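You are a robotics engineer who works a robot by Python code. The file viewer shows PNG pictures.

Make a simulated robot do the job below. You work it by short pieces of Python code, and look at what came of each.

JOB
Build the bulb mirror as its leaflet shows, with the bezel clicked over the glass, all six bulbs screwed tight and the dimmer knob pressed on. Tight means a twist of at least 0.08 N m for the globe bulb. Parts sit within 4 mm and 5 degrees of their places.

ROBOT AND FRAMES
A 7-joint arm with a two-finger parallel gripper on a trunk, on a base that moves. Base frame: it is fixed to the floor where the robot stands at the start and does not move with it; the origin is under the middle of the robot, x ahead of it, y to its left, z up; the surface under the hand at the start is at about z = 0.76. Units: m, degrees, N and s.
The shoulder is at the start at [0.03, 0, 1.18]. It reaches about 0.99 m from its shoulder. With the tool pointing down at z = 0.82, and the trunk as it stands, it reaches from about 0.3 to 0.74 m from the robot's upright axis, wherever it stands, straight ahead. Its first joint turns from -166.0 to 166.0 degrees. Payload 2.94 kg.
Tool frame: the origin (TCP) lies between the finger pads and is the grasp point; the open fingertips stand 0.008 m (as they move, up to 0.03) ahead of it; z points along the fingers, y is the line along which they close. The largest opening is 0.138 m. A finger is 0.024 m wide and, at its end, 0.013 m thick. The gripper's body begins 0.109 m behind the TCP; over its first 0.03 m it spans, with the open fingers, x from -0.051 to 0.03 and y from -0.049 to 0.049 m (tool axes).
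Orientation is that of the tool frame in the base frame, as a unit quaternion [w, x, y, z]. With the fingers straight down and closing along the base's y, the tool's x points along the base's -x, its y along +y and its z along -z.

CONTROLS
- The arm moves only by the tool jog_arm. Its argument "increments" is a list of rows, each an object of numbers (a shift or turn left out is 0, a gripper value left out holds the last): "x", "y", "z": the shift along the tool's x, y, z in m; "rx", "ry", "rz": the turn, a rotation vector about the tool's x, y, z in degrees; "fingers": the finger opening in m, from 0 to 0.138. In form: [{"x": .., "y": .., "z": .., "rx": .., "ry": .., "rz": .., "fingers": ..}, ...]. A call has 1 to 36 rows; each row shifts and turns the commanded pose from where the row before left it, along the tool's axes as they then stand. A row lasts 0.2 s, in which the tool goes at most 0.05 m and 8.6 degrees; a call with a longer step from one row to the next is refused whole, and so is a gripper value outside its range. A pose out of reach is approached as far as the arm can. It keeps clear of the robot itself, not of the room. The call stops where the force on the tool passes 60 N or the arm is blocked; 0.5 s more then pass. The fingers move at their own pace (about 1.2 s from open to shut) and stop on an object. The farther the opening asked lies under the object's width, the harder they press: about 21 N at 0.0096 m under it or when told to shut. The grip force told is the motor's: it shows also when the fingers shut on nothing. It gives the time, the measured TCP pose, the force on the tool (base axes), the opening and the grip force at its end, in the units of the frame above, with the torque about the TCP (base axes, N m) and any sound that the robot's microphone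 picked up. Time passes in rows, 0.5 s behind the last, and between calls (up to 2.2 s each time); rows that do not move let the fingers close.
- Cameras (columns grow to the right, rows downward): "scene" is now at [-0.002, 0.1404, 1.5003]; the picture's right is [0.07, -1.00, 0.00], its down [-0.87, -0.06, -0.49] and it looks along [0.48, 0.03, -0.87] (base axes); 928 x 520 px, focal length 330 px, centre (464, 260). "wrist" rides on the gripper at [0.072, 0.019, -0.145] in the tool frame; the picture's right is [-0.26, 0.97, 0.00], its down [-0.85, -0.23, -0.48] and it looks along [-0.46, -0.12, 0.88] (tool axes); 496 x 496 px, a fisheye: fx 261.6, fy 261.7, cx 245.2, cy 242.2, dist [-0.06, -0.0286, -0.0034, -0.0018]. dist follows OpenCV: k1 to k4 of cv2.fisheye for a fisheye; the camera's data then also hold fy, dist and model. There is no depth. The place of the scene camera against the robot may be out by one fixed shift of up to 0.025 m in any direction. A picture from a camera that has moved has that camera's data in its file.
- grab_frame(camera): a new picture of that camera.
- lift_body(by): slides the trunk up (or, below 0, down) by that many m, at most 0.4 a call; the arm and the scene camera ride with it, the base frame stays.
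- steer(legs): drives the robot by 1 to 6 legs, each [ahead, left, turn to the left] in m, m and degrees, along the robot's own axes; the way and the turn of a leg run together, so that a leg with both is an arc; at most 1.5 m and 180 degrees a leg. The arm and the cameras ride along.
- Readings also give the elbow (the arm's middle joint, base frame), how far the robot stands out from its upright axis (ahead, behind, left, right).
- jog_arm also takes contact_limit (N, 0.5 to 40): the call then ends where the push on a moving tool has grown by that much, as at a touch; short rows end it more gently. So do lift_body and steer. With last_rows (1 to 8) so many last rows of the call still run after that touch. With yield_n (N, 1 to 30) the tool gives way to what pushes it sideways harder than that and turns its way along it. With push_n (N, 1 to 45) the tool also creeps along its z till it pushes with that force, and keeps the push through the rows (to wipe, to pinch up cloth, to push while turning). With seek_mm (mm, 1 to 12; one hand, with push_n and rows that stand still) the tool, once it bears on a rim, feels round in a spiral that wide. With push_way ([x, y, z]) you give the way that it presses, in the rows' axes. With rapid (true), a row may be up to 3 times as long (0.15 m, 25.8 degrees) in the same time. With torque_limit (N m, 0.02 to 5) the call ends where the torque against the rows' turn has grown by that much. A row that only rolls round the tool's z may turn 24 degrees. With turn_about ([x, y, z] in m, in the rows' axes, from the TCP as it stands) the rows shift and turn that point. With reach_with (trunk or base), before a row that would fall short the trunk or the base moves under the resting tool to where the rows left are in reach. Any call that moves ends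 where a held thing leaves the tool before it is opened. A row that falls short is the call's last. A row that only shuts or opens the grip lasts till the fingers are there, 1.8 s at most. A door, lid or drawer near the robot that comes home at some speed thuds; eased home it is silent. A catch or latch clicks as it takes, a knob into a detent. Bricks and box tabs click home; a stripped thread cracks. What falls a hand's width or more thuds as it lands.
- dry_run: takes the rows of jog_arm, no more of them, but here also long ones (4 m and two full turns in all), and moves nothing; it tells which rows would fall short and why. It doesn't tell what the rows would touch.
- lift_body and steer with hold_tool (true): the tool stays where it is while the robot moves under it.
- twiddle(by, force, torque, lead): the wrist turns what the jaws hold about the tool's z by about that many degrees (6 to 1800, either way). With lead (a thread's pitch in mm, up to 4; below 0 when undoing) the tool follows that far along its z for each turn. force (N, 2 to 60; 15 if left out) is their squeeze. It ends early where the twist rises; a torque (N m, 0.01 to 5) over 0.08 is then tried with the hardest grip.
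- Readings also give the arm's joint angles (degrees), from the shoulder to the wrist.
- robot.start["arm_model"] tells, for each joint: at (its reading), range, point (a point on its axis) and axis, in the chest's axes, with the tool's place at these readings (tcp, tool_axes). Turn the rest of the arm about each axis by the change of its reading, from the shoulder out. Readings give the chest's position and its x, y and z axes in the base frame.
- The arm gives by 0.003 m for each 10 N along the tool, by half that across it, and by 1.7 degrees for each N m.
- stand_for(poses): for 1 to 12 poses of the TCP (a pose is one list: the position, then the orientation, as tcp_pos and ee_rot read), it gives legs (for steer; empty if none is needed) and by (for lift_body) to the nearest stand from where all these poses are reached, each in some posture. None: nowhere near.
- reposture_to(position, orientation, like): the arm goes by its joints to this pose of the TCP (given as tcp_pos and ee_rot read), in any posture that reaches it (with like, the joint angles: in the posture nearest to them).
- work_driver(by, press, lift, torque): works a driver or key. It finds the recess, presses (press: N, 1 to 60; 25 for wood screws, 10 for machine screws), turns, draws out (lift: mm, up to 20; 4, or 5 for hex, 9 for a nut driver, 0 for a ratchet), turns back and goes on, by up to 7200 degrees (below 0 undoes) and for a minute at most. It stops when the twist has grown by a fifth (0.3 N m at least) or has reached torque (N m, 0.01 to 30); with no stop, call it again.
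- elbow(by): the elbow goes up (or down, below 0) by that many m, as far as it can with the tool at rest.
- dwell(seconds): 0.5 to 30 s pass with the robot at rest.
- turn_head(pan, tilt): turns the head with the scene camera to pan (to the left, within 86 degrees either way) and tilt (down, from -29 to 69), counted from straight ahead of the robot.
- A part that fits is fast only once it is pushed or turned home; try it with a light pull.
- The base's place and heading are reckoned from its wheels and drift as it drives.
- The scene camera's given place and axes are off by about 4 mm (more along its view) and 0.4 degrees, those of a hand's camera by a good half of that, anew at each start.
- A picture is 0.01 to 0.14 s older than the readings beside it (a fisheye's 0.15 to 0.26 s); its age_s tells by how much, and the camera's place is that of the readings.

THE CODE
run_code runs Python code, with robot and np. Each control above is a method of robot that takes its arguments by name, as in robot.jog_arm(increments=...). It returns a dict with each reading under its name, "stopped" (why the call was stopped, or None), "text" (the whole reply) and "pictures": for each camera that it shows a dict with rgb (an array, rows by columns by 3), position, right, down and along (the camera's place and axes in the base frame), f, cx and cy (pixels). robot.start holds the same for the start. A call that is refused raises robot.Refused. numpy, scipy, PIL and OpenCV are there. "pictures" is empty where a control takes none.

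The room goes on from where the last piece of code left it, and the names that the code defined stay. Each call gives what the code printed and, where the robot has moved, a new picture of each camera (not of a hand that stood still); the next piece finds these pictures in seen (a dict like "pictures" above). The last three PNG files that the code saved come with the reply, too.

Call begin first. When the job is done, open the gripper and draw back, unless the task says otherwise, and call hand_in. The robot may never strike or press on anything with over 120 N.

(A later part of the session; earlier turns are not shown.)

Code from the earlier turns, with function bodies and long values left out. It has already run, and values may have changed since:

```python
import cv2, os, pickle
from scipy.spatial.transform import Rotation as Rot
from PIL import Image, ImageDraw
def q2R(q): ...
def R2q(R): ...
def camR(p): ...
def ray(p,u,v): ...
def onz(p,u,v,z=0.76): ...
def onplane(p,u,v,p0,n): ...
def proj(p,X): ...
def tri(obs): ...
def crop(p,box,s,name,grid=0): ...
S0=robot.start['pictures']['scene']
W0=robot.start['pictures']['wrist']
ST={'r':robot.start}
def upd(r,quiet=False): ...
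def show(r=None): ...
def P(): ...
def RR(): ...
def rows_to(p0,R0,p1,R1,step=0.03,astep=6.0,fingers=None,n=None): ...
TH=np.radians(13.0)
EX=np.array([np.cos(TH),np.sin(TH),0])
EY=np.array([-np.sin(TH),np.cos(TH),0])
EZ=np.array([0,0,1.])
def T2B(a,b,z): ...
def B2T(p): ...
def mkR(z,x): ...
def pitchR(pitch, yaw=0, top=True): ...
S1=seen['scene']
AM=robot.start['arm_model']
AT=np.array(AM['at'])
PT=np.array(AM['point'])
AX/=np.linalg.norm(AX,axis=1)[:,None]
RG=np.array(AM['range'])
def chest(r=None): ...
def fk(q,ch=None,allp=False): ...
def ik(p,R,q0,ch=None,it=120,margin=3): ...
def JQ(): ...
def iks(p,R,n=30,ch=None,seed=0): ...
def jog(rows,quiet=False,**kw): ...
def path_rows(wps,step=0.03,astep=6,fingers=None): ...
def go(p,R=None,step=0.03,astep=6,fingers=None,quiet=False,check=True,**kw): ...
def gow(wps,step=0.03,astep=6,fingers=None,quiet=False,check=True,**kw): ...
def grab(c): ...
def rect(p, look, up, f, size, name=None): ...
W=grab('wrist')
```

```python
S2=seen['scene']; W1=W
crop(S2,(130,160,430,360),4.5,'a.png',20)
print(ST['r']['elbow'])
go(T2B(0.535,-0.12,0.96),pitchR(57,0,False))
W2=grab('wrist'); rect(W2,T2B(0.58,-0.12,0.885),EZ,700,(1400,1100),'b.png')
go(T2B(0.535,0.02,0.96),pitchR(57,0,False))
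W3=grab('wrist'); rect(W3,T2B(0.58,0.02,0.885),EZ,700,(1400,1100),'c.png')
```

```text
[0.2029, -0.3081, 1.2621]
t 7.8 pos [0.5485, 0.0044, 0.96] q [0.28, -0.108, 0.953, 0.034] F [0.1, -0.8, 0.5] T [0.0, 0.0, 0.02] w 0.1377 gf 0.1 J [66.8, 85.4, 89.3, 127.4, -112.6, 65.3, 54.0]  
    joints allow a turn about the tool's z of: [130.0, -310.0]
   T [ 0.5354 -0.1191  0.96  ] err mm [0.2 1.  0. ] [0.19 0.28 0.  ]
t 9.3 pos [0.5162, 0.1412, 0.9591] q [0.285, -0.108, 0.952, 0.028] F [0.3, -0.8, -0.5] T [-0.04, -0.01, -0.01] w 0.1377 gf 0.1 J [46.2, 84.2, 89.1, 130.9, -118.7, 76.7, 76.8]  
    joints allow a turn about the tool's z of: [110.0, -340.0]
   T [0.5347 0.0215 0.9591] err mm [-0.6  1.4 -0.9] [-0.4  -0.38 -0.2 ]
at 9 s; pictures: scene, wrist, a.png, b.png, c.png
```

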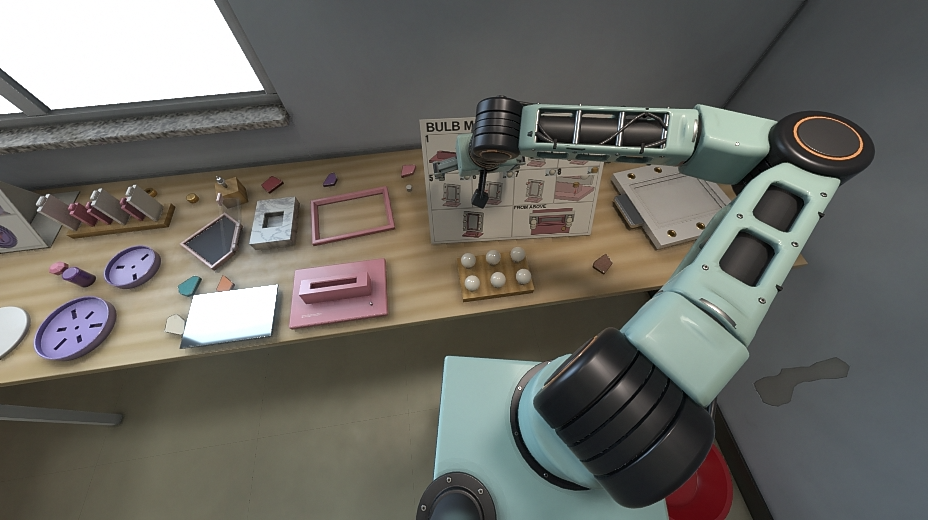

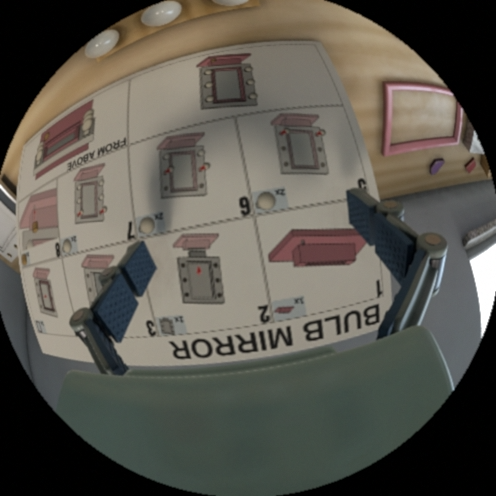

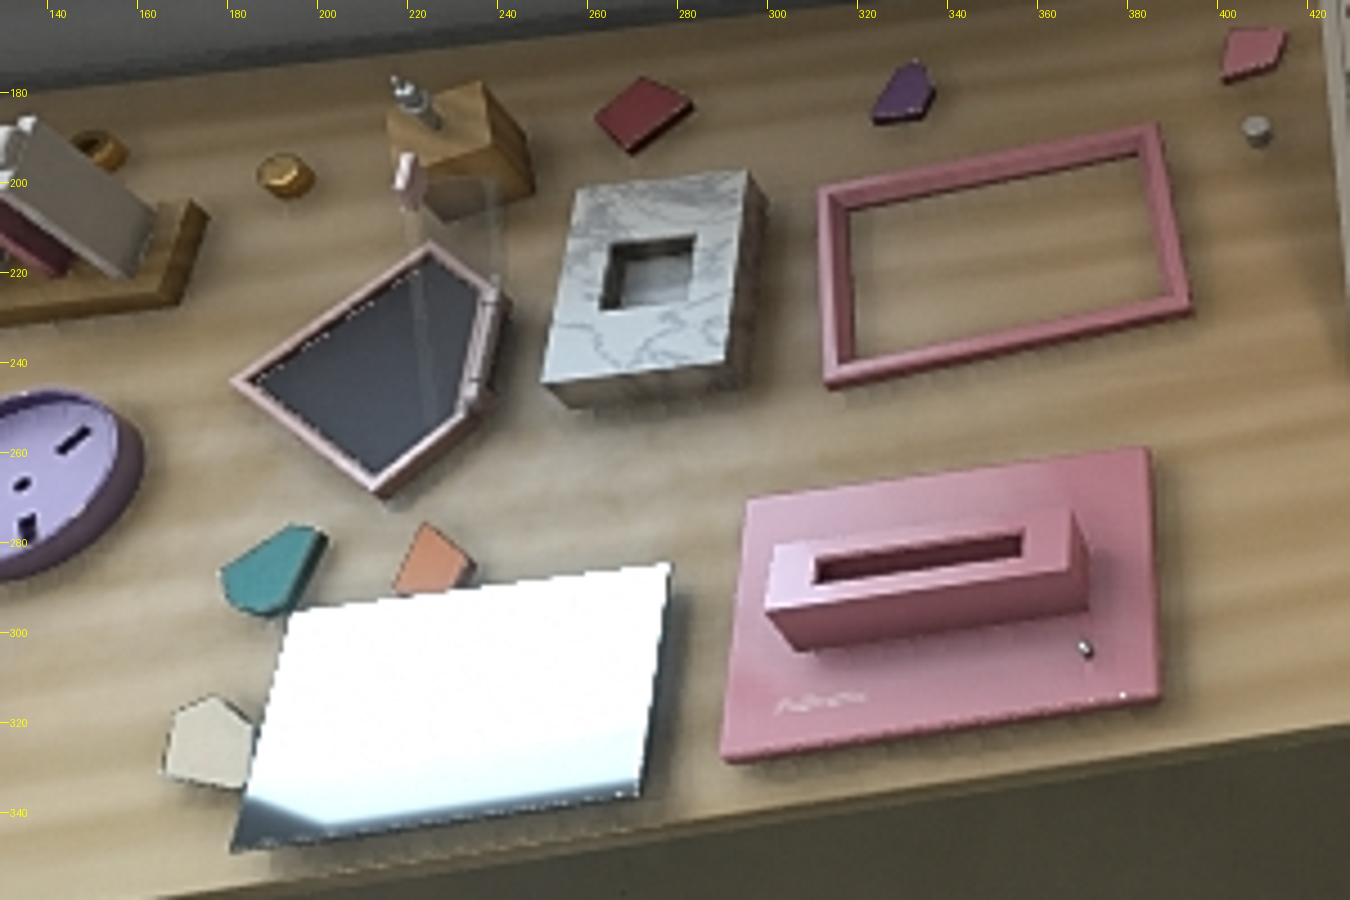

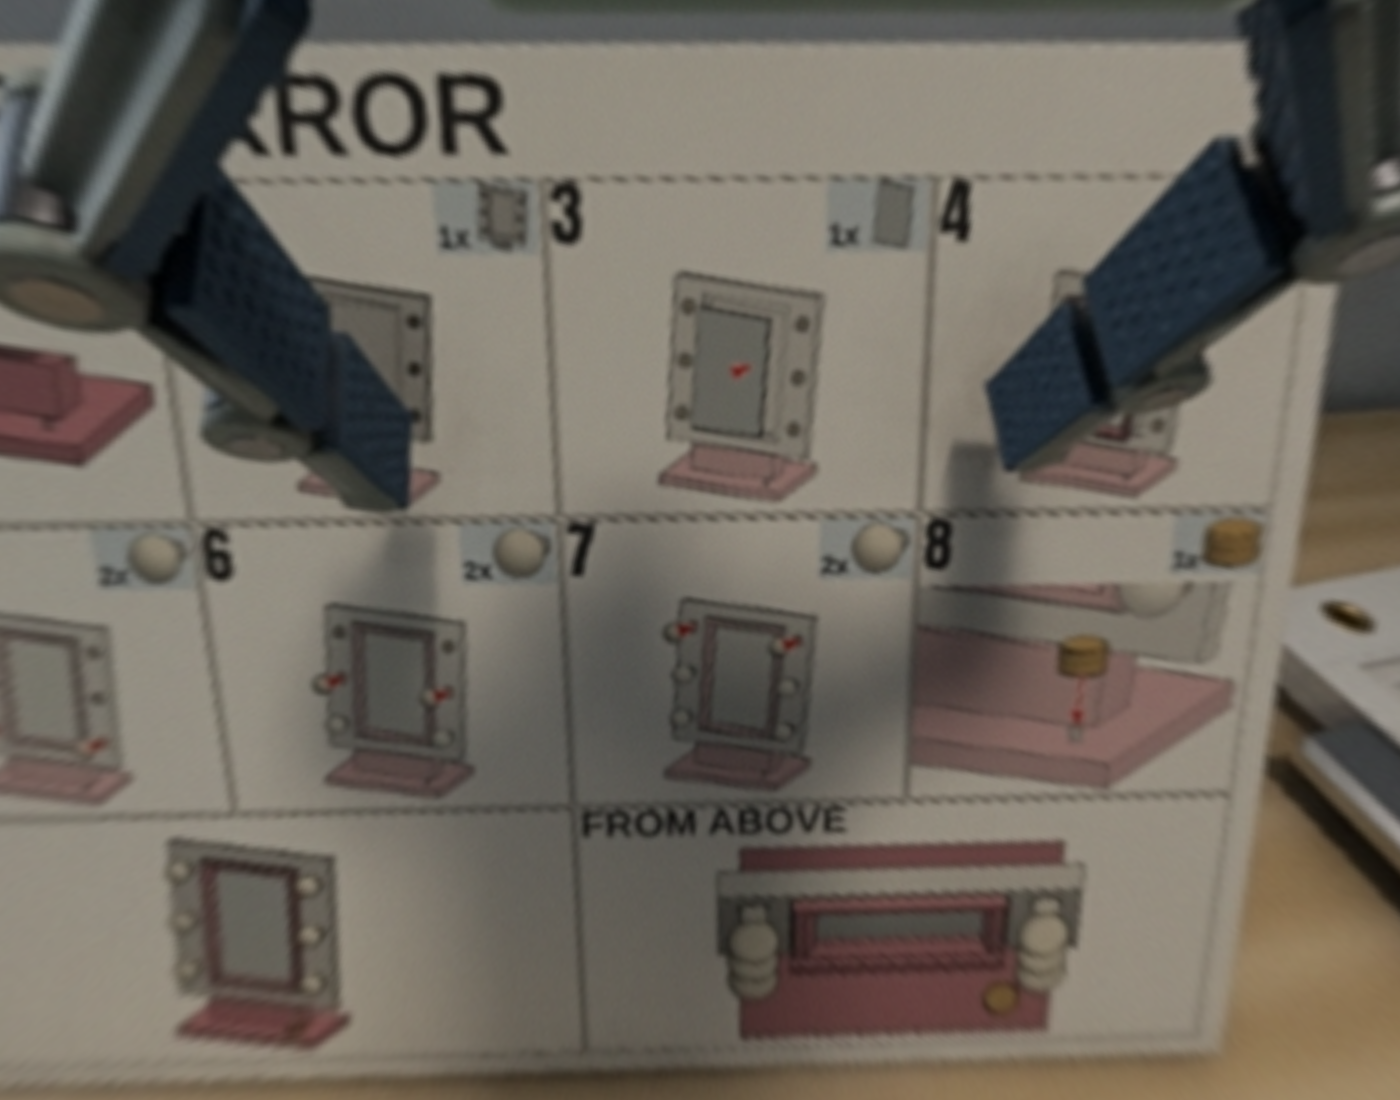

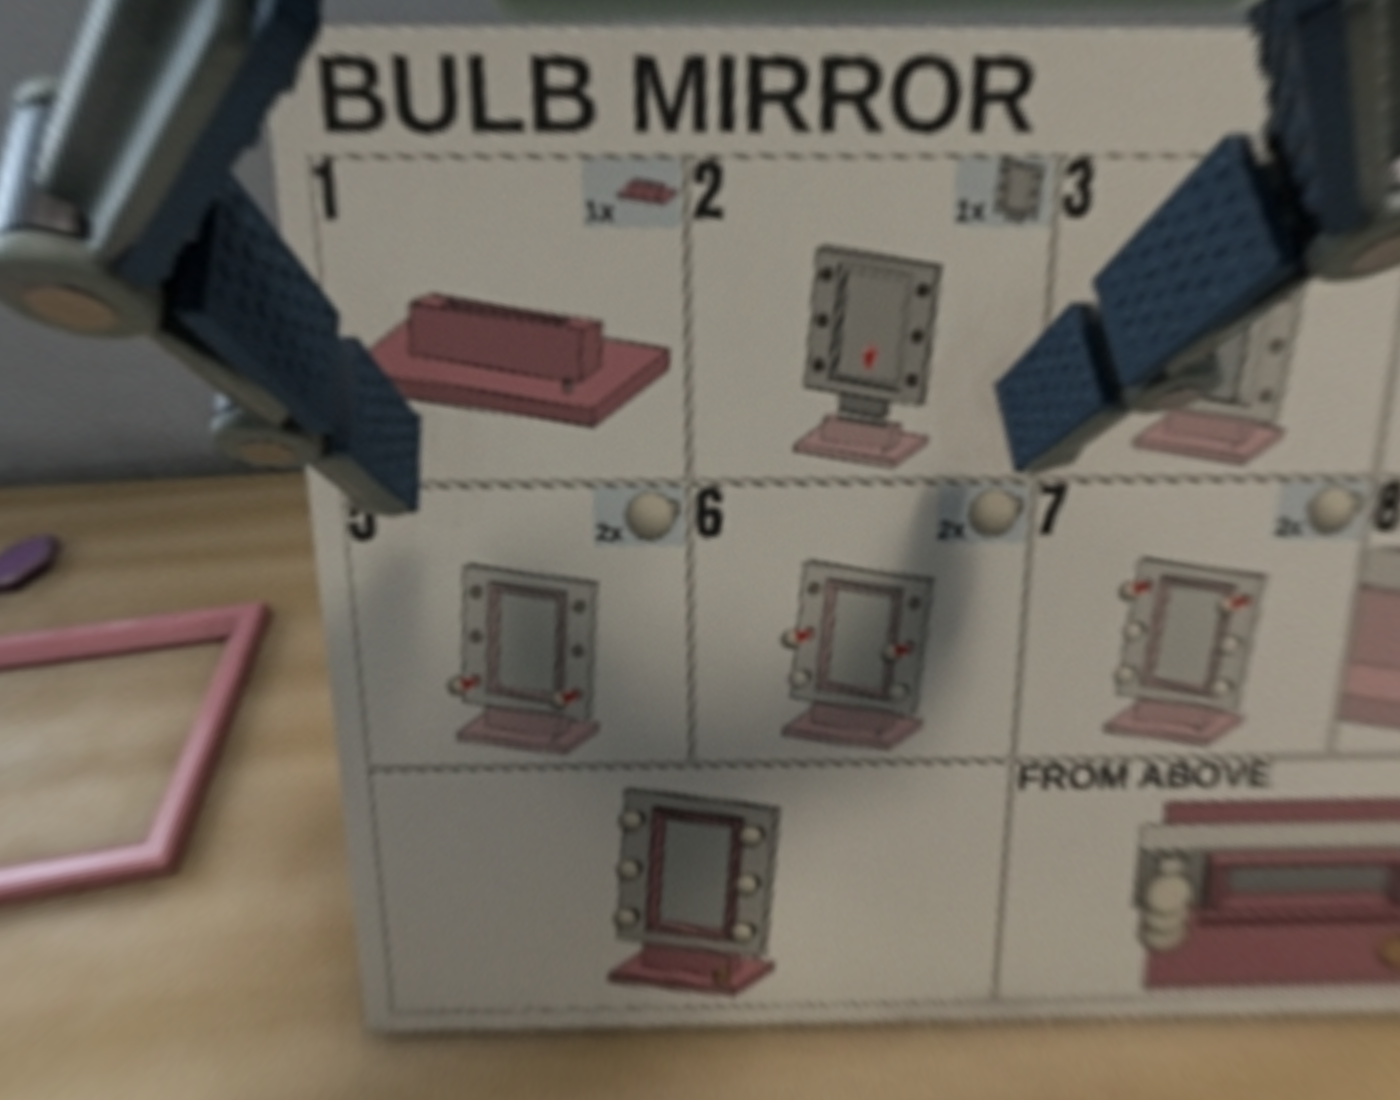

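```python
for uv in ((700,378),(760,505),(660,292)): print('floorline',B2T(onz(S2,*uv,0.0)))
def ortho(p,c,z,half=(0.2,0.2),s=3000,name=None,grid=0.02,e1=None,e2=None,org=None):
    # top view in table frame: up = +a, left = +b
    H=int(2*half[0]*s);W=int(2*half[1]*s)
    a=c[0]+half[0]-(np.arange(H)+.5)/s;b=c[1]+half[1]-(np.arange(W)+.5)/s
    e1=EX if e1 is None else e1;e2=EY if e2 is None else e2;org=np.zeros(3) if org is None else org
    e3=np.cross(e1,e2)
    X=org+a[:,None,None]*e1+b[None,:,None]*e2+z*e3
    m=proj(p,X).astype(np.float32)
    im=Image.fromarray(cv2.remap(p['rgb'],m[...,0],m[...,1],cv2.INTER_CUBIC))
    if grid:
        d=ImageDraw.Draw(im)
        for g in np.arange(np.ceil((c[0]-half[0])/grid),(c[0]+half[0])/grid)*grid:
            y=(c[0]+half[0]-g)*s; d.line([0,y,10,y],fill=(255,255,0)); d.text((12,y-5),'%.3f'%g,fill=(255,255,0))
            for h in np.arange(np.ceil((c[1]-half[1])/grid),(c[1]+half[1])/grid)*grid:
                x=(c[1]+half[1]-h)*s; d.ellipse([x-1,y-1,x+1,y+1],fill=(0,255,255))
        for h in np.arange(np.ceil((c[1]-half[1])/grid),(c[1]+half[1])/grid)*grid:
            x=(c[1]+half[1]-h)*s; d.line([x,0,x,10],fill=(255,255,0)); d.text((x-14,12),'%.3f'%h,fill=(255,255,0))
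    if name: im.save(name)
    return im
DN=pitchR(90,0,False)
V={}
gow([(T2B(0.47,0.0,1.0),pitchR(70,0,False)),(T2B(0.44,-0.25,1.0),pitchR(85,0,False)),(T2B(0.52,-0.42,0.97),DN)])
V['p1']=grab('wrist'); print(ST['r']['elbow'])
ortho(V['p1'],(0.52,-0.50),0.79,(0.2,0.22),2800,'a.png')
```

```text
floorline [ 0.1129 -0.9124  0.    ]
floorline [-0.3381 -0.9077  0.    ]
floorline [ 0.5217 -0.9198  0.    ]
t 13.5 pos [0.6031, -0.2934, 0.9688] q [-0.002, -0.113, 0.994, 0.001] F [0.5, 0.8, 0.5] T [-0.06, -0.02, -0.01] w 0.1377 gf 0.0 J [57.1, 85.0, 92.2, 60.4, -86.4, 94.5, -9.6]  
    joints allow a turn about the tool's z of: [180.0, -160.0]
   T [ 0.5216 -0.4215  0.9688] err mm [ 1.9 -1.1 -1.2] [ 0.09  0.24 -0.03]
[0.253, -0.2819, 1.2117]
at 13 s; pictures: scene, wrist, a.png
```

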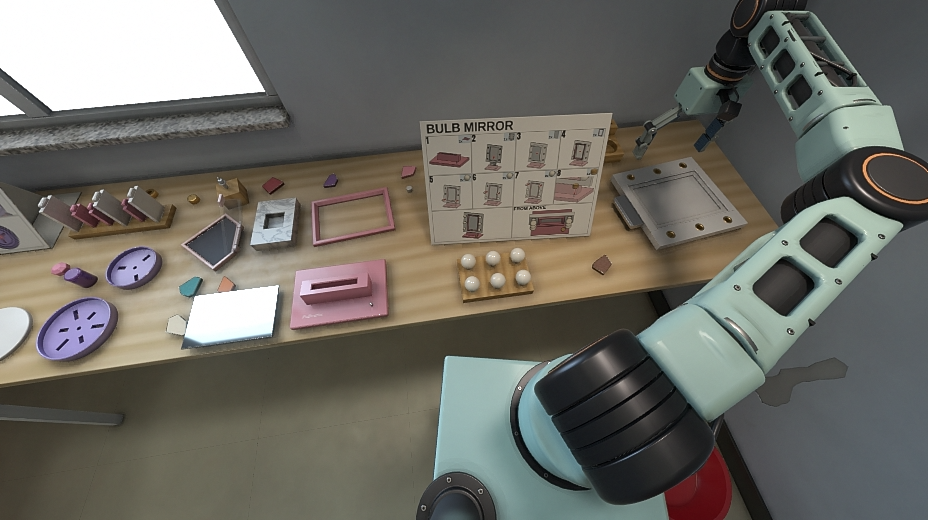

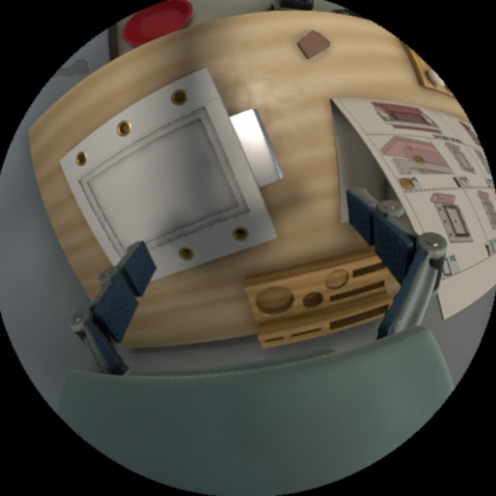

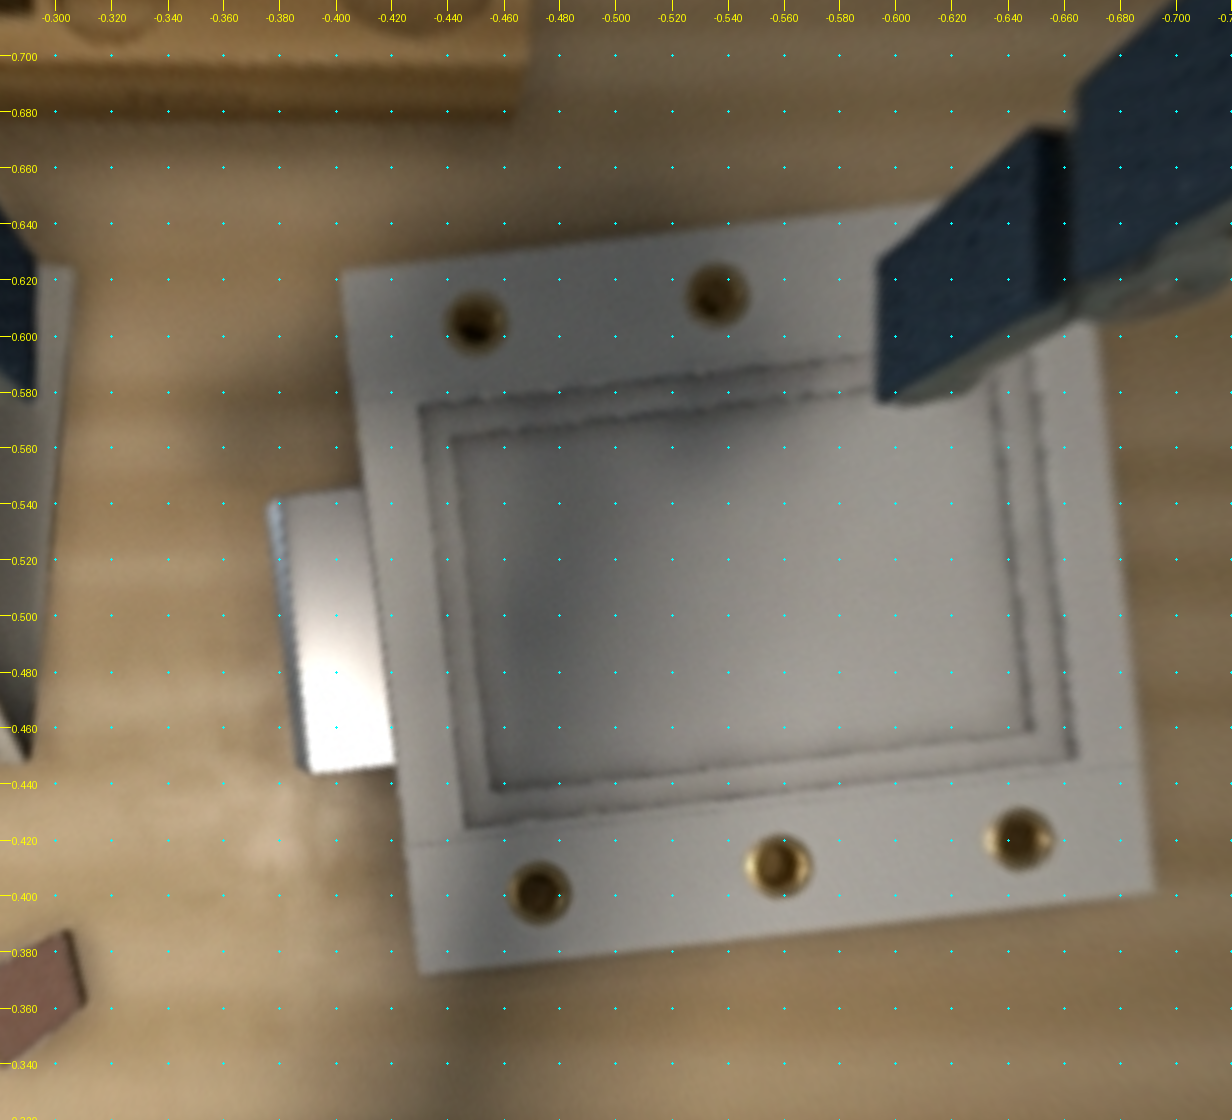

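```python
go(T2B(0.50,-0.54,0.92),pitchR(85,-20,False)); V['p2']=grab('wrist')
ortho(V['p2'],(0.52,-0.52),0.785,(0.18,0.2),3000,'a.png')
gow([(T2B(0.42,-0.54,0.92),pitchR(55,-10,False)),(T2B(0.36,-0.52,0.88),pitchR(20,0,False))]); V['p3']=grab('wrist'); print(B2T(V['p3']['position']),ST['r']['elbow'])
rect(V['p3'],T2B(0.42,-0.54,0.77),EZ,800,(1400,800),'b.png')
```

```text
t 15.1 pos [0.61, -0.4132, 0.9187] q [0.044, 0.059, 0.997, -0.001] F [-0.9, -0.1, -0.8] T [0.03, -0.01, -0.03] w 0.1377 gf 0.2 J [55.7, 88.0, 88.4, 39.0, -86.4, 85.6, -10.0]  
    joints allow a turn about the tool's z of: [180.0, -160.0]
   T [ 0.5014 -0.5398  0.9187] err mm [ 1.3  0.5 -1.3] [ 0.18 -0.06  0.23]
t 18.1 pos [0.4684, -0.4269, 0.8809] q [0.57, -0.091, 0.814, 0.065] F [-0.6, 0.5, -0.3] T [0.0, 0.0, -0.01] w 0.1377 gf 0.0 J [116.3, 118.5, 87.9, 88.2, -55.5, 42.3, -71.0]  
    joints allow a turn about the tool's z of: [320.0, -100.0]
   T [ 0.3604 -0.5213  0.8809] err mm [ 0.7 -1.2  0.9] [ 0.12  0.01 -0.16]
[ 0.1995 -0.4999  0.8627] [-0.0776, -0.2977, 1.0062]
at 18 s; pictures: scene, wrist, a.png, b.png
```

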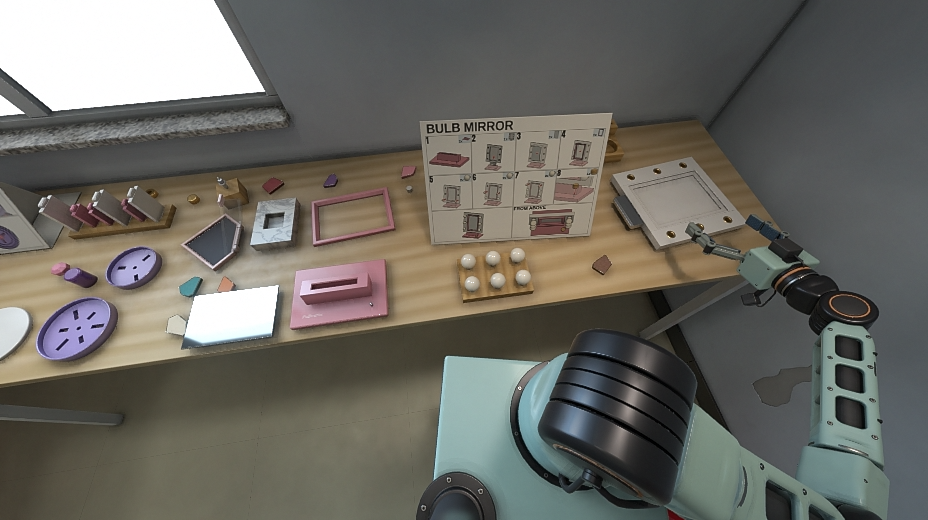

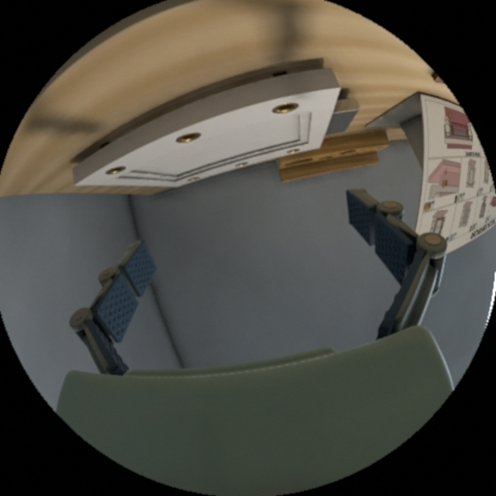

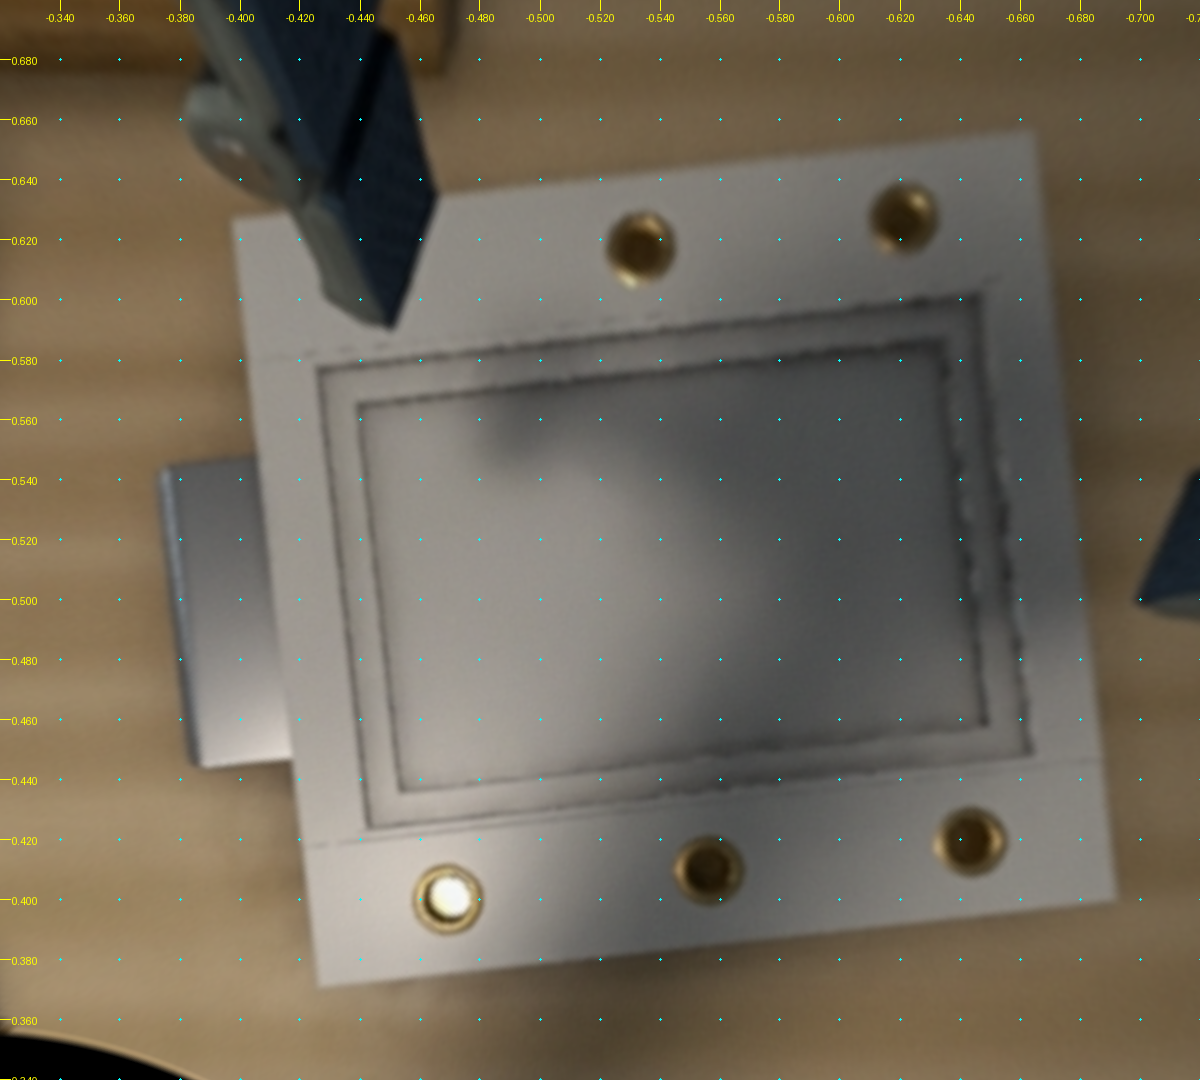

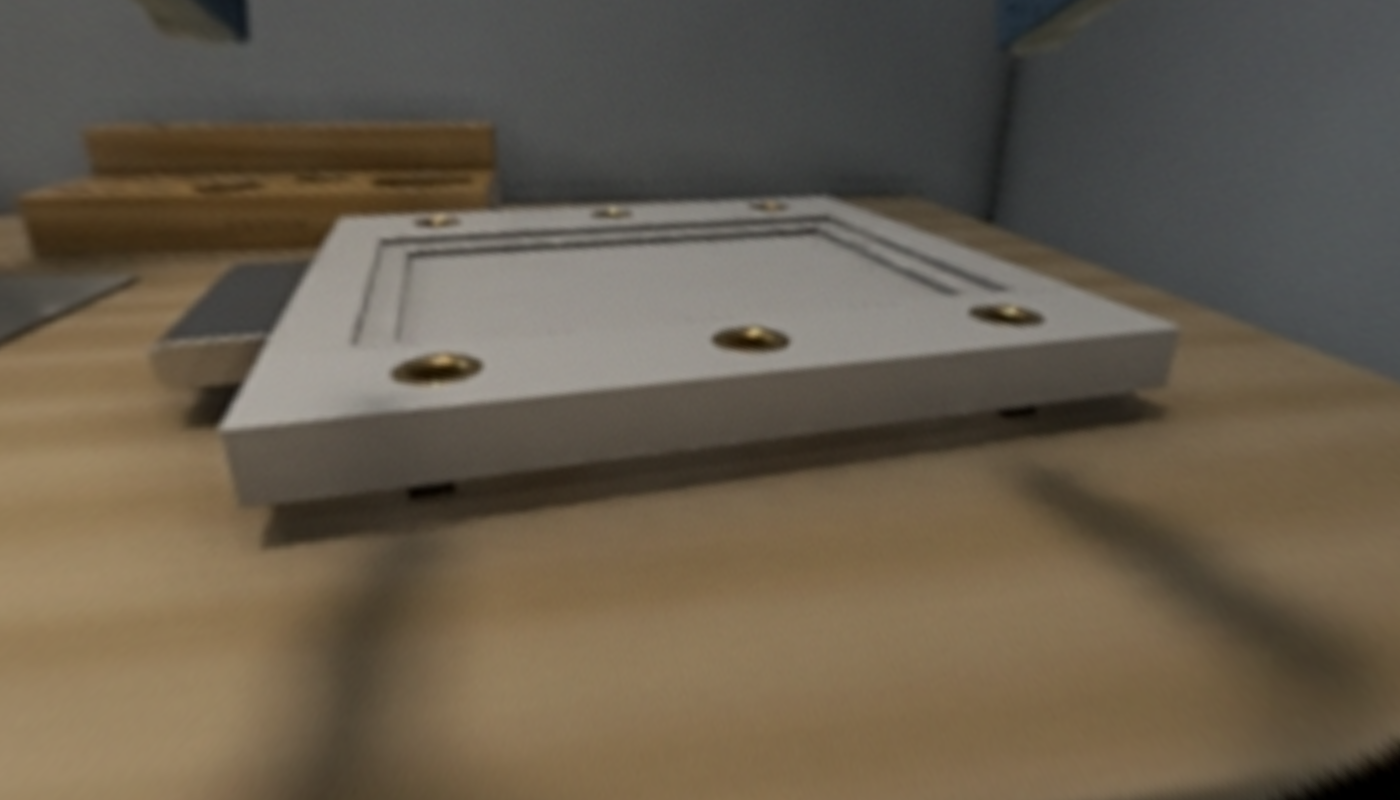

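```python
def ob(p,a,b,z): return (p,*proj(p,T2B(a,b,z)))
def obr(p,rp,u,v):
    return (p,*proj(p,p['position']+ray(rp,u,v)))
r3=rect(V['p3'],T2B(0.42,-0.54,0.77),EZ,800,(1400,800))
def tt(name,obs):
    X,e=tri(obs); print(name,B2T(X),e); return X
tt('FL',[ob(V['p1'],.3715,-.430,.79),ob(V['p2'],.371,-.426,.785),obr(V['p3'],r3,220,430)])
tt('FR',[ob(V['p1'],.401,-.693,.79),ob(V['p2'],.400,-.693,.785),obr(V['p3'],r3,1180,326)])
tt('BL',[ob(V['p1'],.6235,-.402,.79),ob(V['p2'],.627,-.3975,.785),obr(V['p3'],r3,337,216)])
tt('BR',[ob(V['p2'],.656,-.665,.785),obr(V['p3'],r3,828,195)])
tt('s1',[ob(V['p1'],.401,-.473,.79),ob(V['p2'],.400,-.469,.785),obr(V['p3'],r3,437,368)])
tt('s2',[ob(V['p1'],.4105,-.558,.79),ob(V['p2'],.4097,-.556,.785),obr(V['p3'],r3,750,339)])
tt('s3',[ob(V['p1'],.420,-.644,.79),ob(V['p2'],.4192,-.643,.785),obr(V['p3'],r3,1006,314)])
for uv in ((220,430),(240,505),(262,548),(1180,326),(1168,385),(1168,412),(432,497)):
    pl=T2B(.3715,-.428,.79); n=np.cross(T2B(.029,-.265,0),EZ)
    print(uv,B2T(onplane(r3,*uv,pl,n)))
gow([(T2B(0.42,-0.50,0.97),pitchR(55,0,False)),(T2B(0.42,-0.3,1.0),pitchR(80,0,False)),(T2B(0.42,-0.05,0.97),pitchR(88,0,False))]); V['b1']=grab('wrist')
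ortho(V['b1'],(0.39,0.0),0.80,(0.12,0.15),4000,'a.png')
go(T2B(0.43,0.10,0.93),pitchR(88,0,False)); V['b2']=grab('wrist')
ortho(V['b2'],(0.39,0.0),0.80,(0.12,0.15),4000,'b.png')
```

```text
FL [ 0.3718 -0.428   0.7915] [[1.4, -0.5], [-0.7, -0.2], [-1.8, 0.6]]
FR [ 0.4018 -0.6873  0.7925] [[1.3, -0.7], [0.6, 0.5], [-1.6, 2.5]]
BL [ 0.6189 -0.4001  0.7967] [[1.2, -1.0], [1.0, -0.3], [-2.0, 0.4]]
BR [ 0.6466 -0.6567  0.7965] [[0.7, -0.3], [-0.5, 0.3]]
s1 [ 0.4009 -0.4701  0.7926] [[1.7, -1.0], [-0.2, 0.2], [-2.1, 1.2]]
s2 [ 0.4106 -0.5545  0.7925] [[1.3, -0.8], [0.1, 0.4], [-1.6, 1.5]]
s3 [ 0.4202 -0.6392  0.7929] [[1.2, -0.8], [0.1, 0.7], [-1.1, 1.6]]
(220, 430) [ 0.3713 -0.4266  0.7912]
(240, 505) [ 0.3714 -0.4268  0.7728]
(262, 548) [ 0.3716 -0.429   0.7611]
(1180, 326) [ 0.3993 -0.6819  0.7918]
(1168, 385) [ 0.3994 -0.6827  0.7728]
(1168, 412) [ 0.3997 -0.6853  0.7635]
(432, 497) [ 0.3758 -0.467   0.7684]
t 23.0 pos [0.419, 0.0495, 0.9682] q [0.019, -0.113, 0.993, -0.001] F [0.1, 0.1, -0.4] T [-0.02, 0.02, -0.01] w 0.1377 gf 0.1 J [48.2, 40.0, 68.2, 125.4, -53.1, 49.1, 40.7]  
    joints allow a turn about the tool's z of: [230.0, -230.0]
   T [ 0.4194 -0.046   0.9682] err mm [-1.5  3.7 -1.8] [-0.32 -0.23 -0.02]
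t 24.6 pos [0.3961, 0.1921, 0.9285] q [0.015, -0.113, 0.993, 0.002] F [0.7, -0.3, 0.7] T [0.01, -0.03, -0.02] w 0.1377 gf 0.1 J [20.5, 45.1, 60.1, 121.5, -57.9, 47.2, 63.4]  
    joints allow a turn about the tool's z of: [210.0, -240.0]
   T [0.4292 0.0981 0.9285] err mm [-0.4 -2.1 -1.5] [-0.03  0.27 -0.02]
at 25 s; pictures: scene, wrist, a.png, b.png
```

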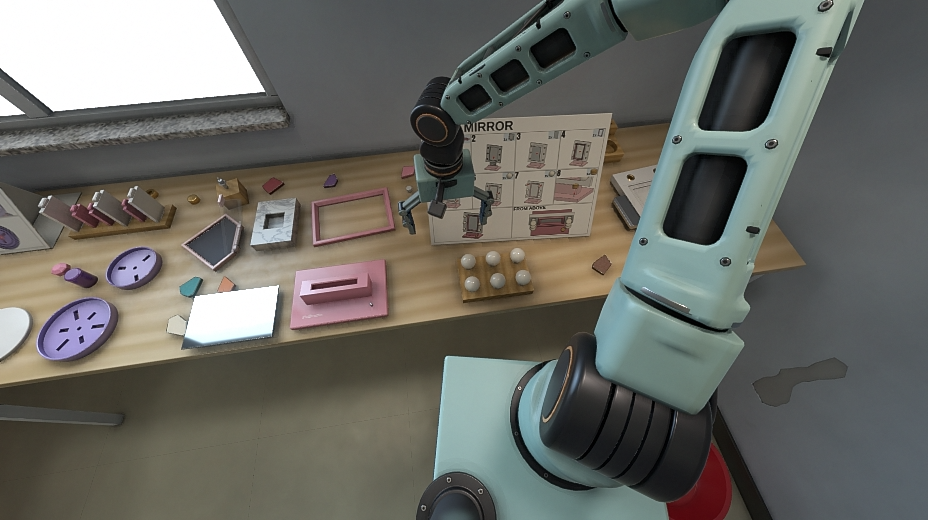

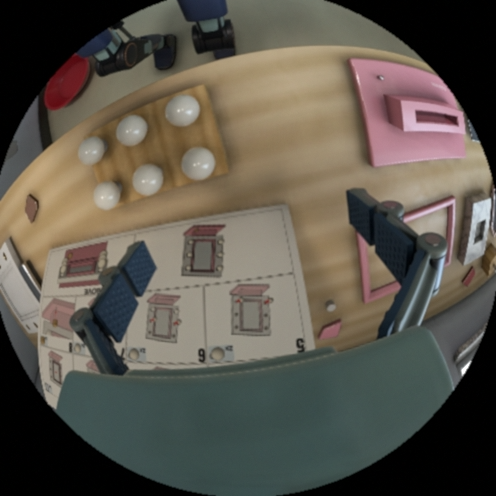

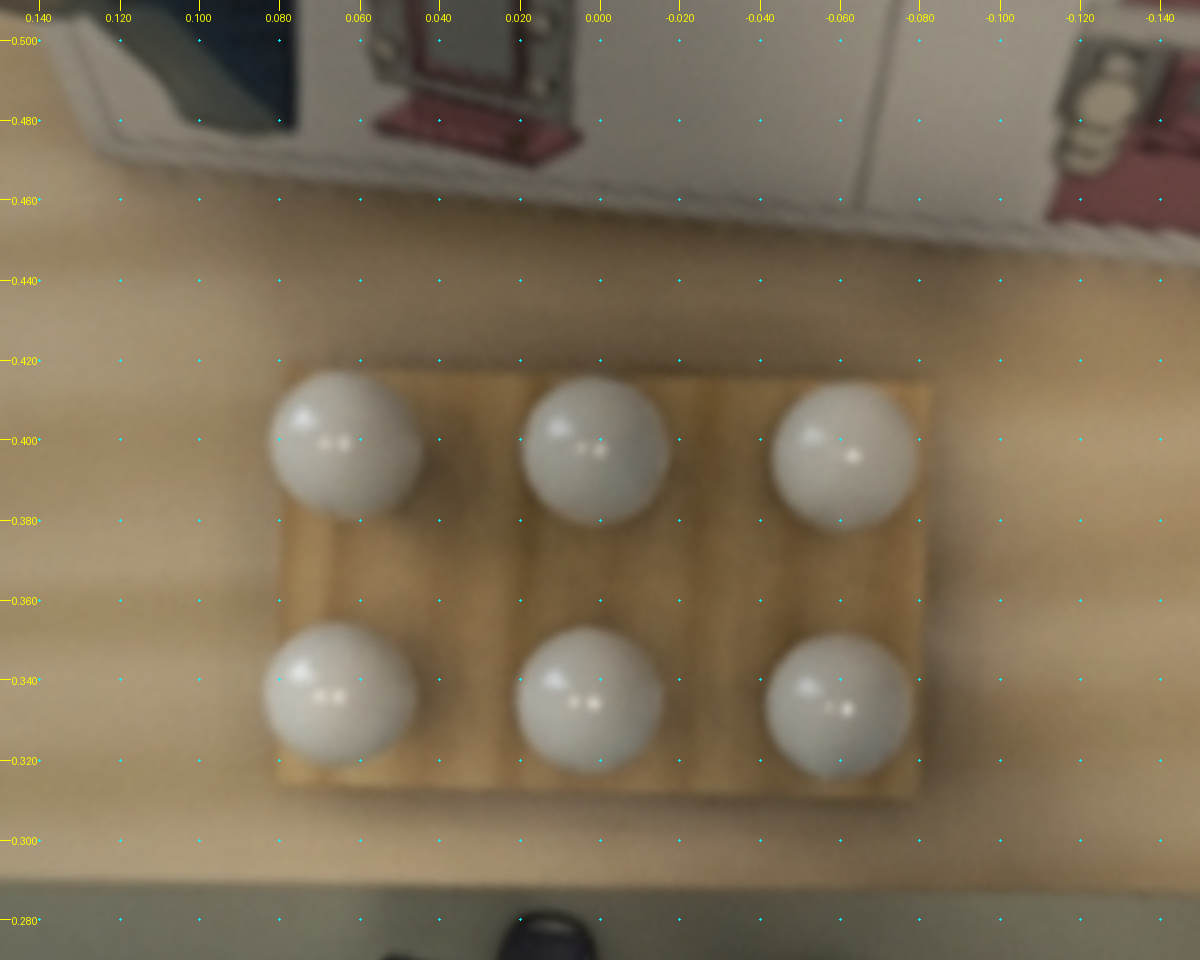

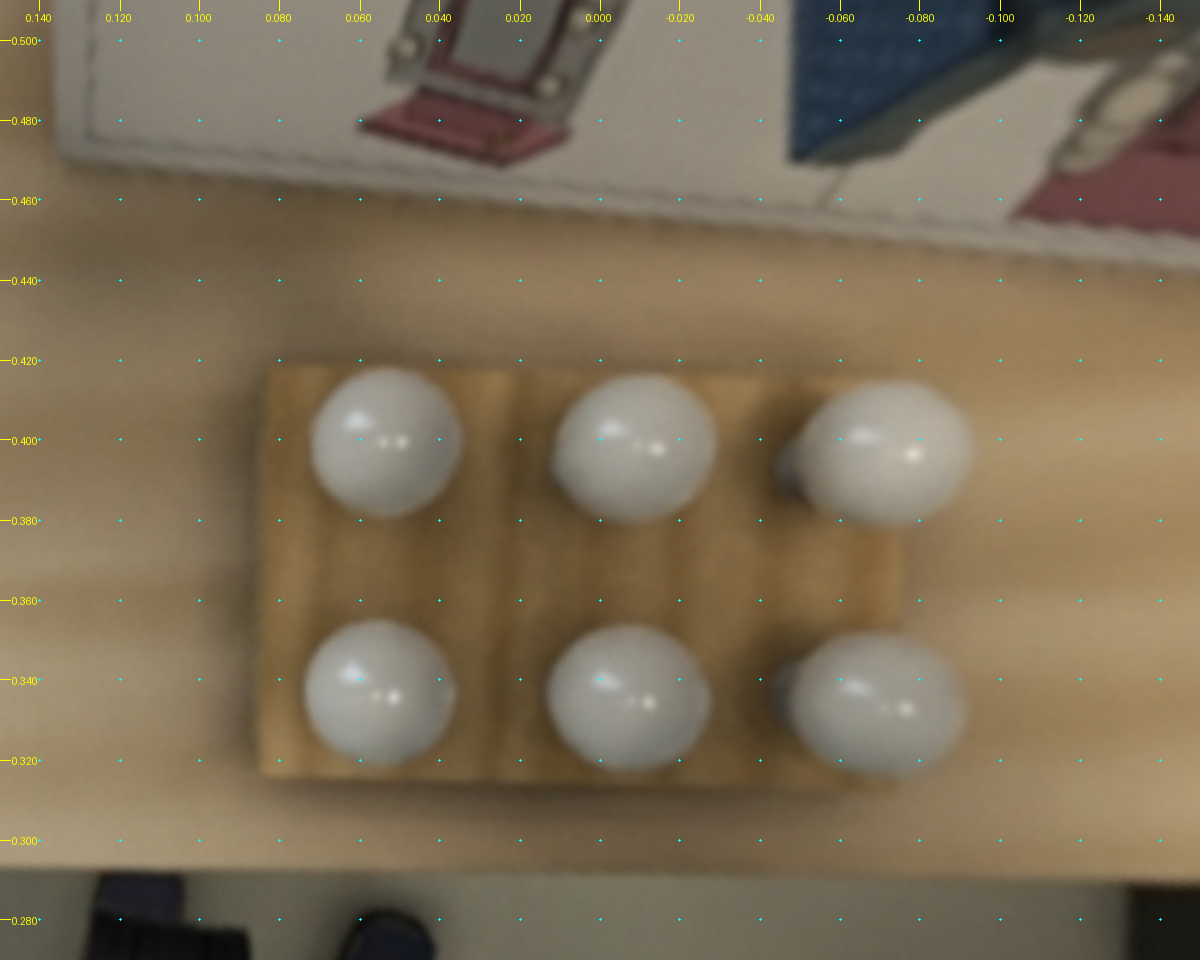

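```python
go(T2B(0.45,0.33,0.95),DN); V['c1']=grab('wrist')
ortho(V['c1'],(0.39,0.39),0.775,(0.11,0.15),4200,'a.png')
go(T2B(0.46,0.46,0.93),DN); V['c2']=grab('wrist')
ortho(V['c2'],(0.39,0.39),0.775,(0.11,0.15),4200,'b.png')
go(T2B(0.44,0.60,0.93),DN); V['g1']=grab('wrist')
ortho(V['g1'],(0.39,0.63),0.775,(0.12,0.15),4200,'c.png')
```

```text
t 26.7 pos [0.3637, 0.4237, 0.953] q [-0.001, -0.112, 0.994, 0.003] F [-0.6, 0.1, -0.3] T [0.01, 0.0, -0.01] w 0.1377 gf 0.1 J [-14.2, 55.9, 58.2, 92.4, -52.2, 62.5, 74.2]  
    joints allow a turn about the tool's z of: [170.0, -250.0]
   T [0.4497 0.331  0.953 ] err mm [-0.5  0.9  3. ] [ 0.33  0.15 -0.14]
t 28.1 pos [0.3439, 0.5505, 0.9285] q [-0.001, -0.116, 0.993, -0.003] F [0.3, 0.4, -0.3] T [0.03, 0.0, 0.01] w 0.1377 gf 0.1 J [-34.8, 67.7, 54.6, 64.9, -52.8, 71.5, 72.6]  
    joints allow a turn about the tool's z of: [150.0, -250.0]
   T [0.4589 0.459  0.9285] err mm [-0.8 -1.2 -1.5] [-0.35  0.07  0.33]
DRY: would fall short: row 5 (row 5: the arm is stretched; short by 0.026 m and 0.0 degrees; no clear posture reaches the last pose from here; it does with the base 0.071 m ahead and 0.071 to the left; it does with the tool turned by [13.0, -8.0, 0.0] degrees about the base axes; with reach_with the robot looks for a place from which the rows are in reach)
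Traceback (most recent call last):
  File "code11", line 6, in <module>
    go(T2B(0.44,0.60,0.93),DN); V['g1']=grab('wrist')
    ~~^^^^^^^^^^^^^^^^^^^^^^^^
  File "code6", line 15, in go
    def go(p,R=None,step=0.03,astep=6,fingers=None,quiet=False,check=True,**kw): return gow([(p,R)],step,astep,fingers,quiet,check,**kw)
                                                                                        ~~~^^^^^^^^^^^^^^^^^^^^^^^^^^^^^^^^^^^^^^^^^^^^^
  File "code6", line 21, in gow
    print('DRY:',d['text']); raise RuntimeError('not in reach')
                             ^^^^^^^^^^^^^^^^^^^^^^^^^^^^^^^^^^
RuntimeError: not in reach
at 28 s; pictures: scene, wrist, a.png, b.png
```

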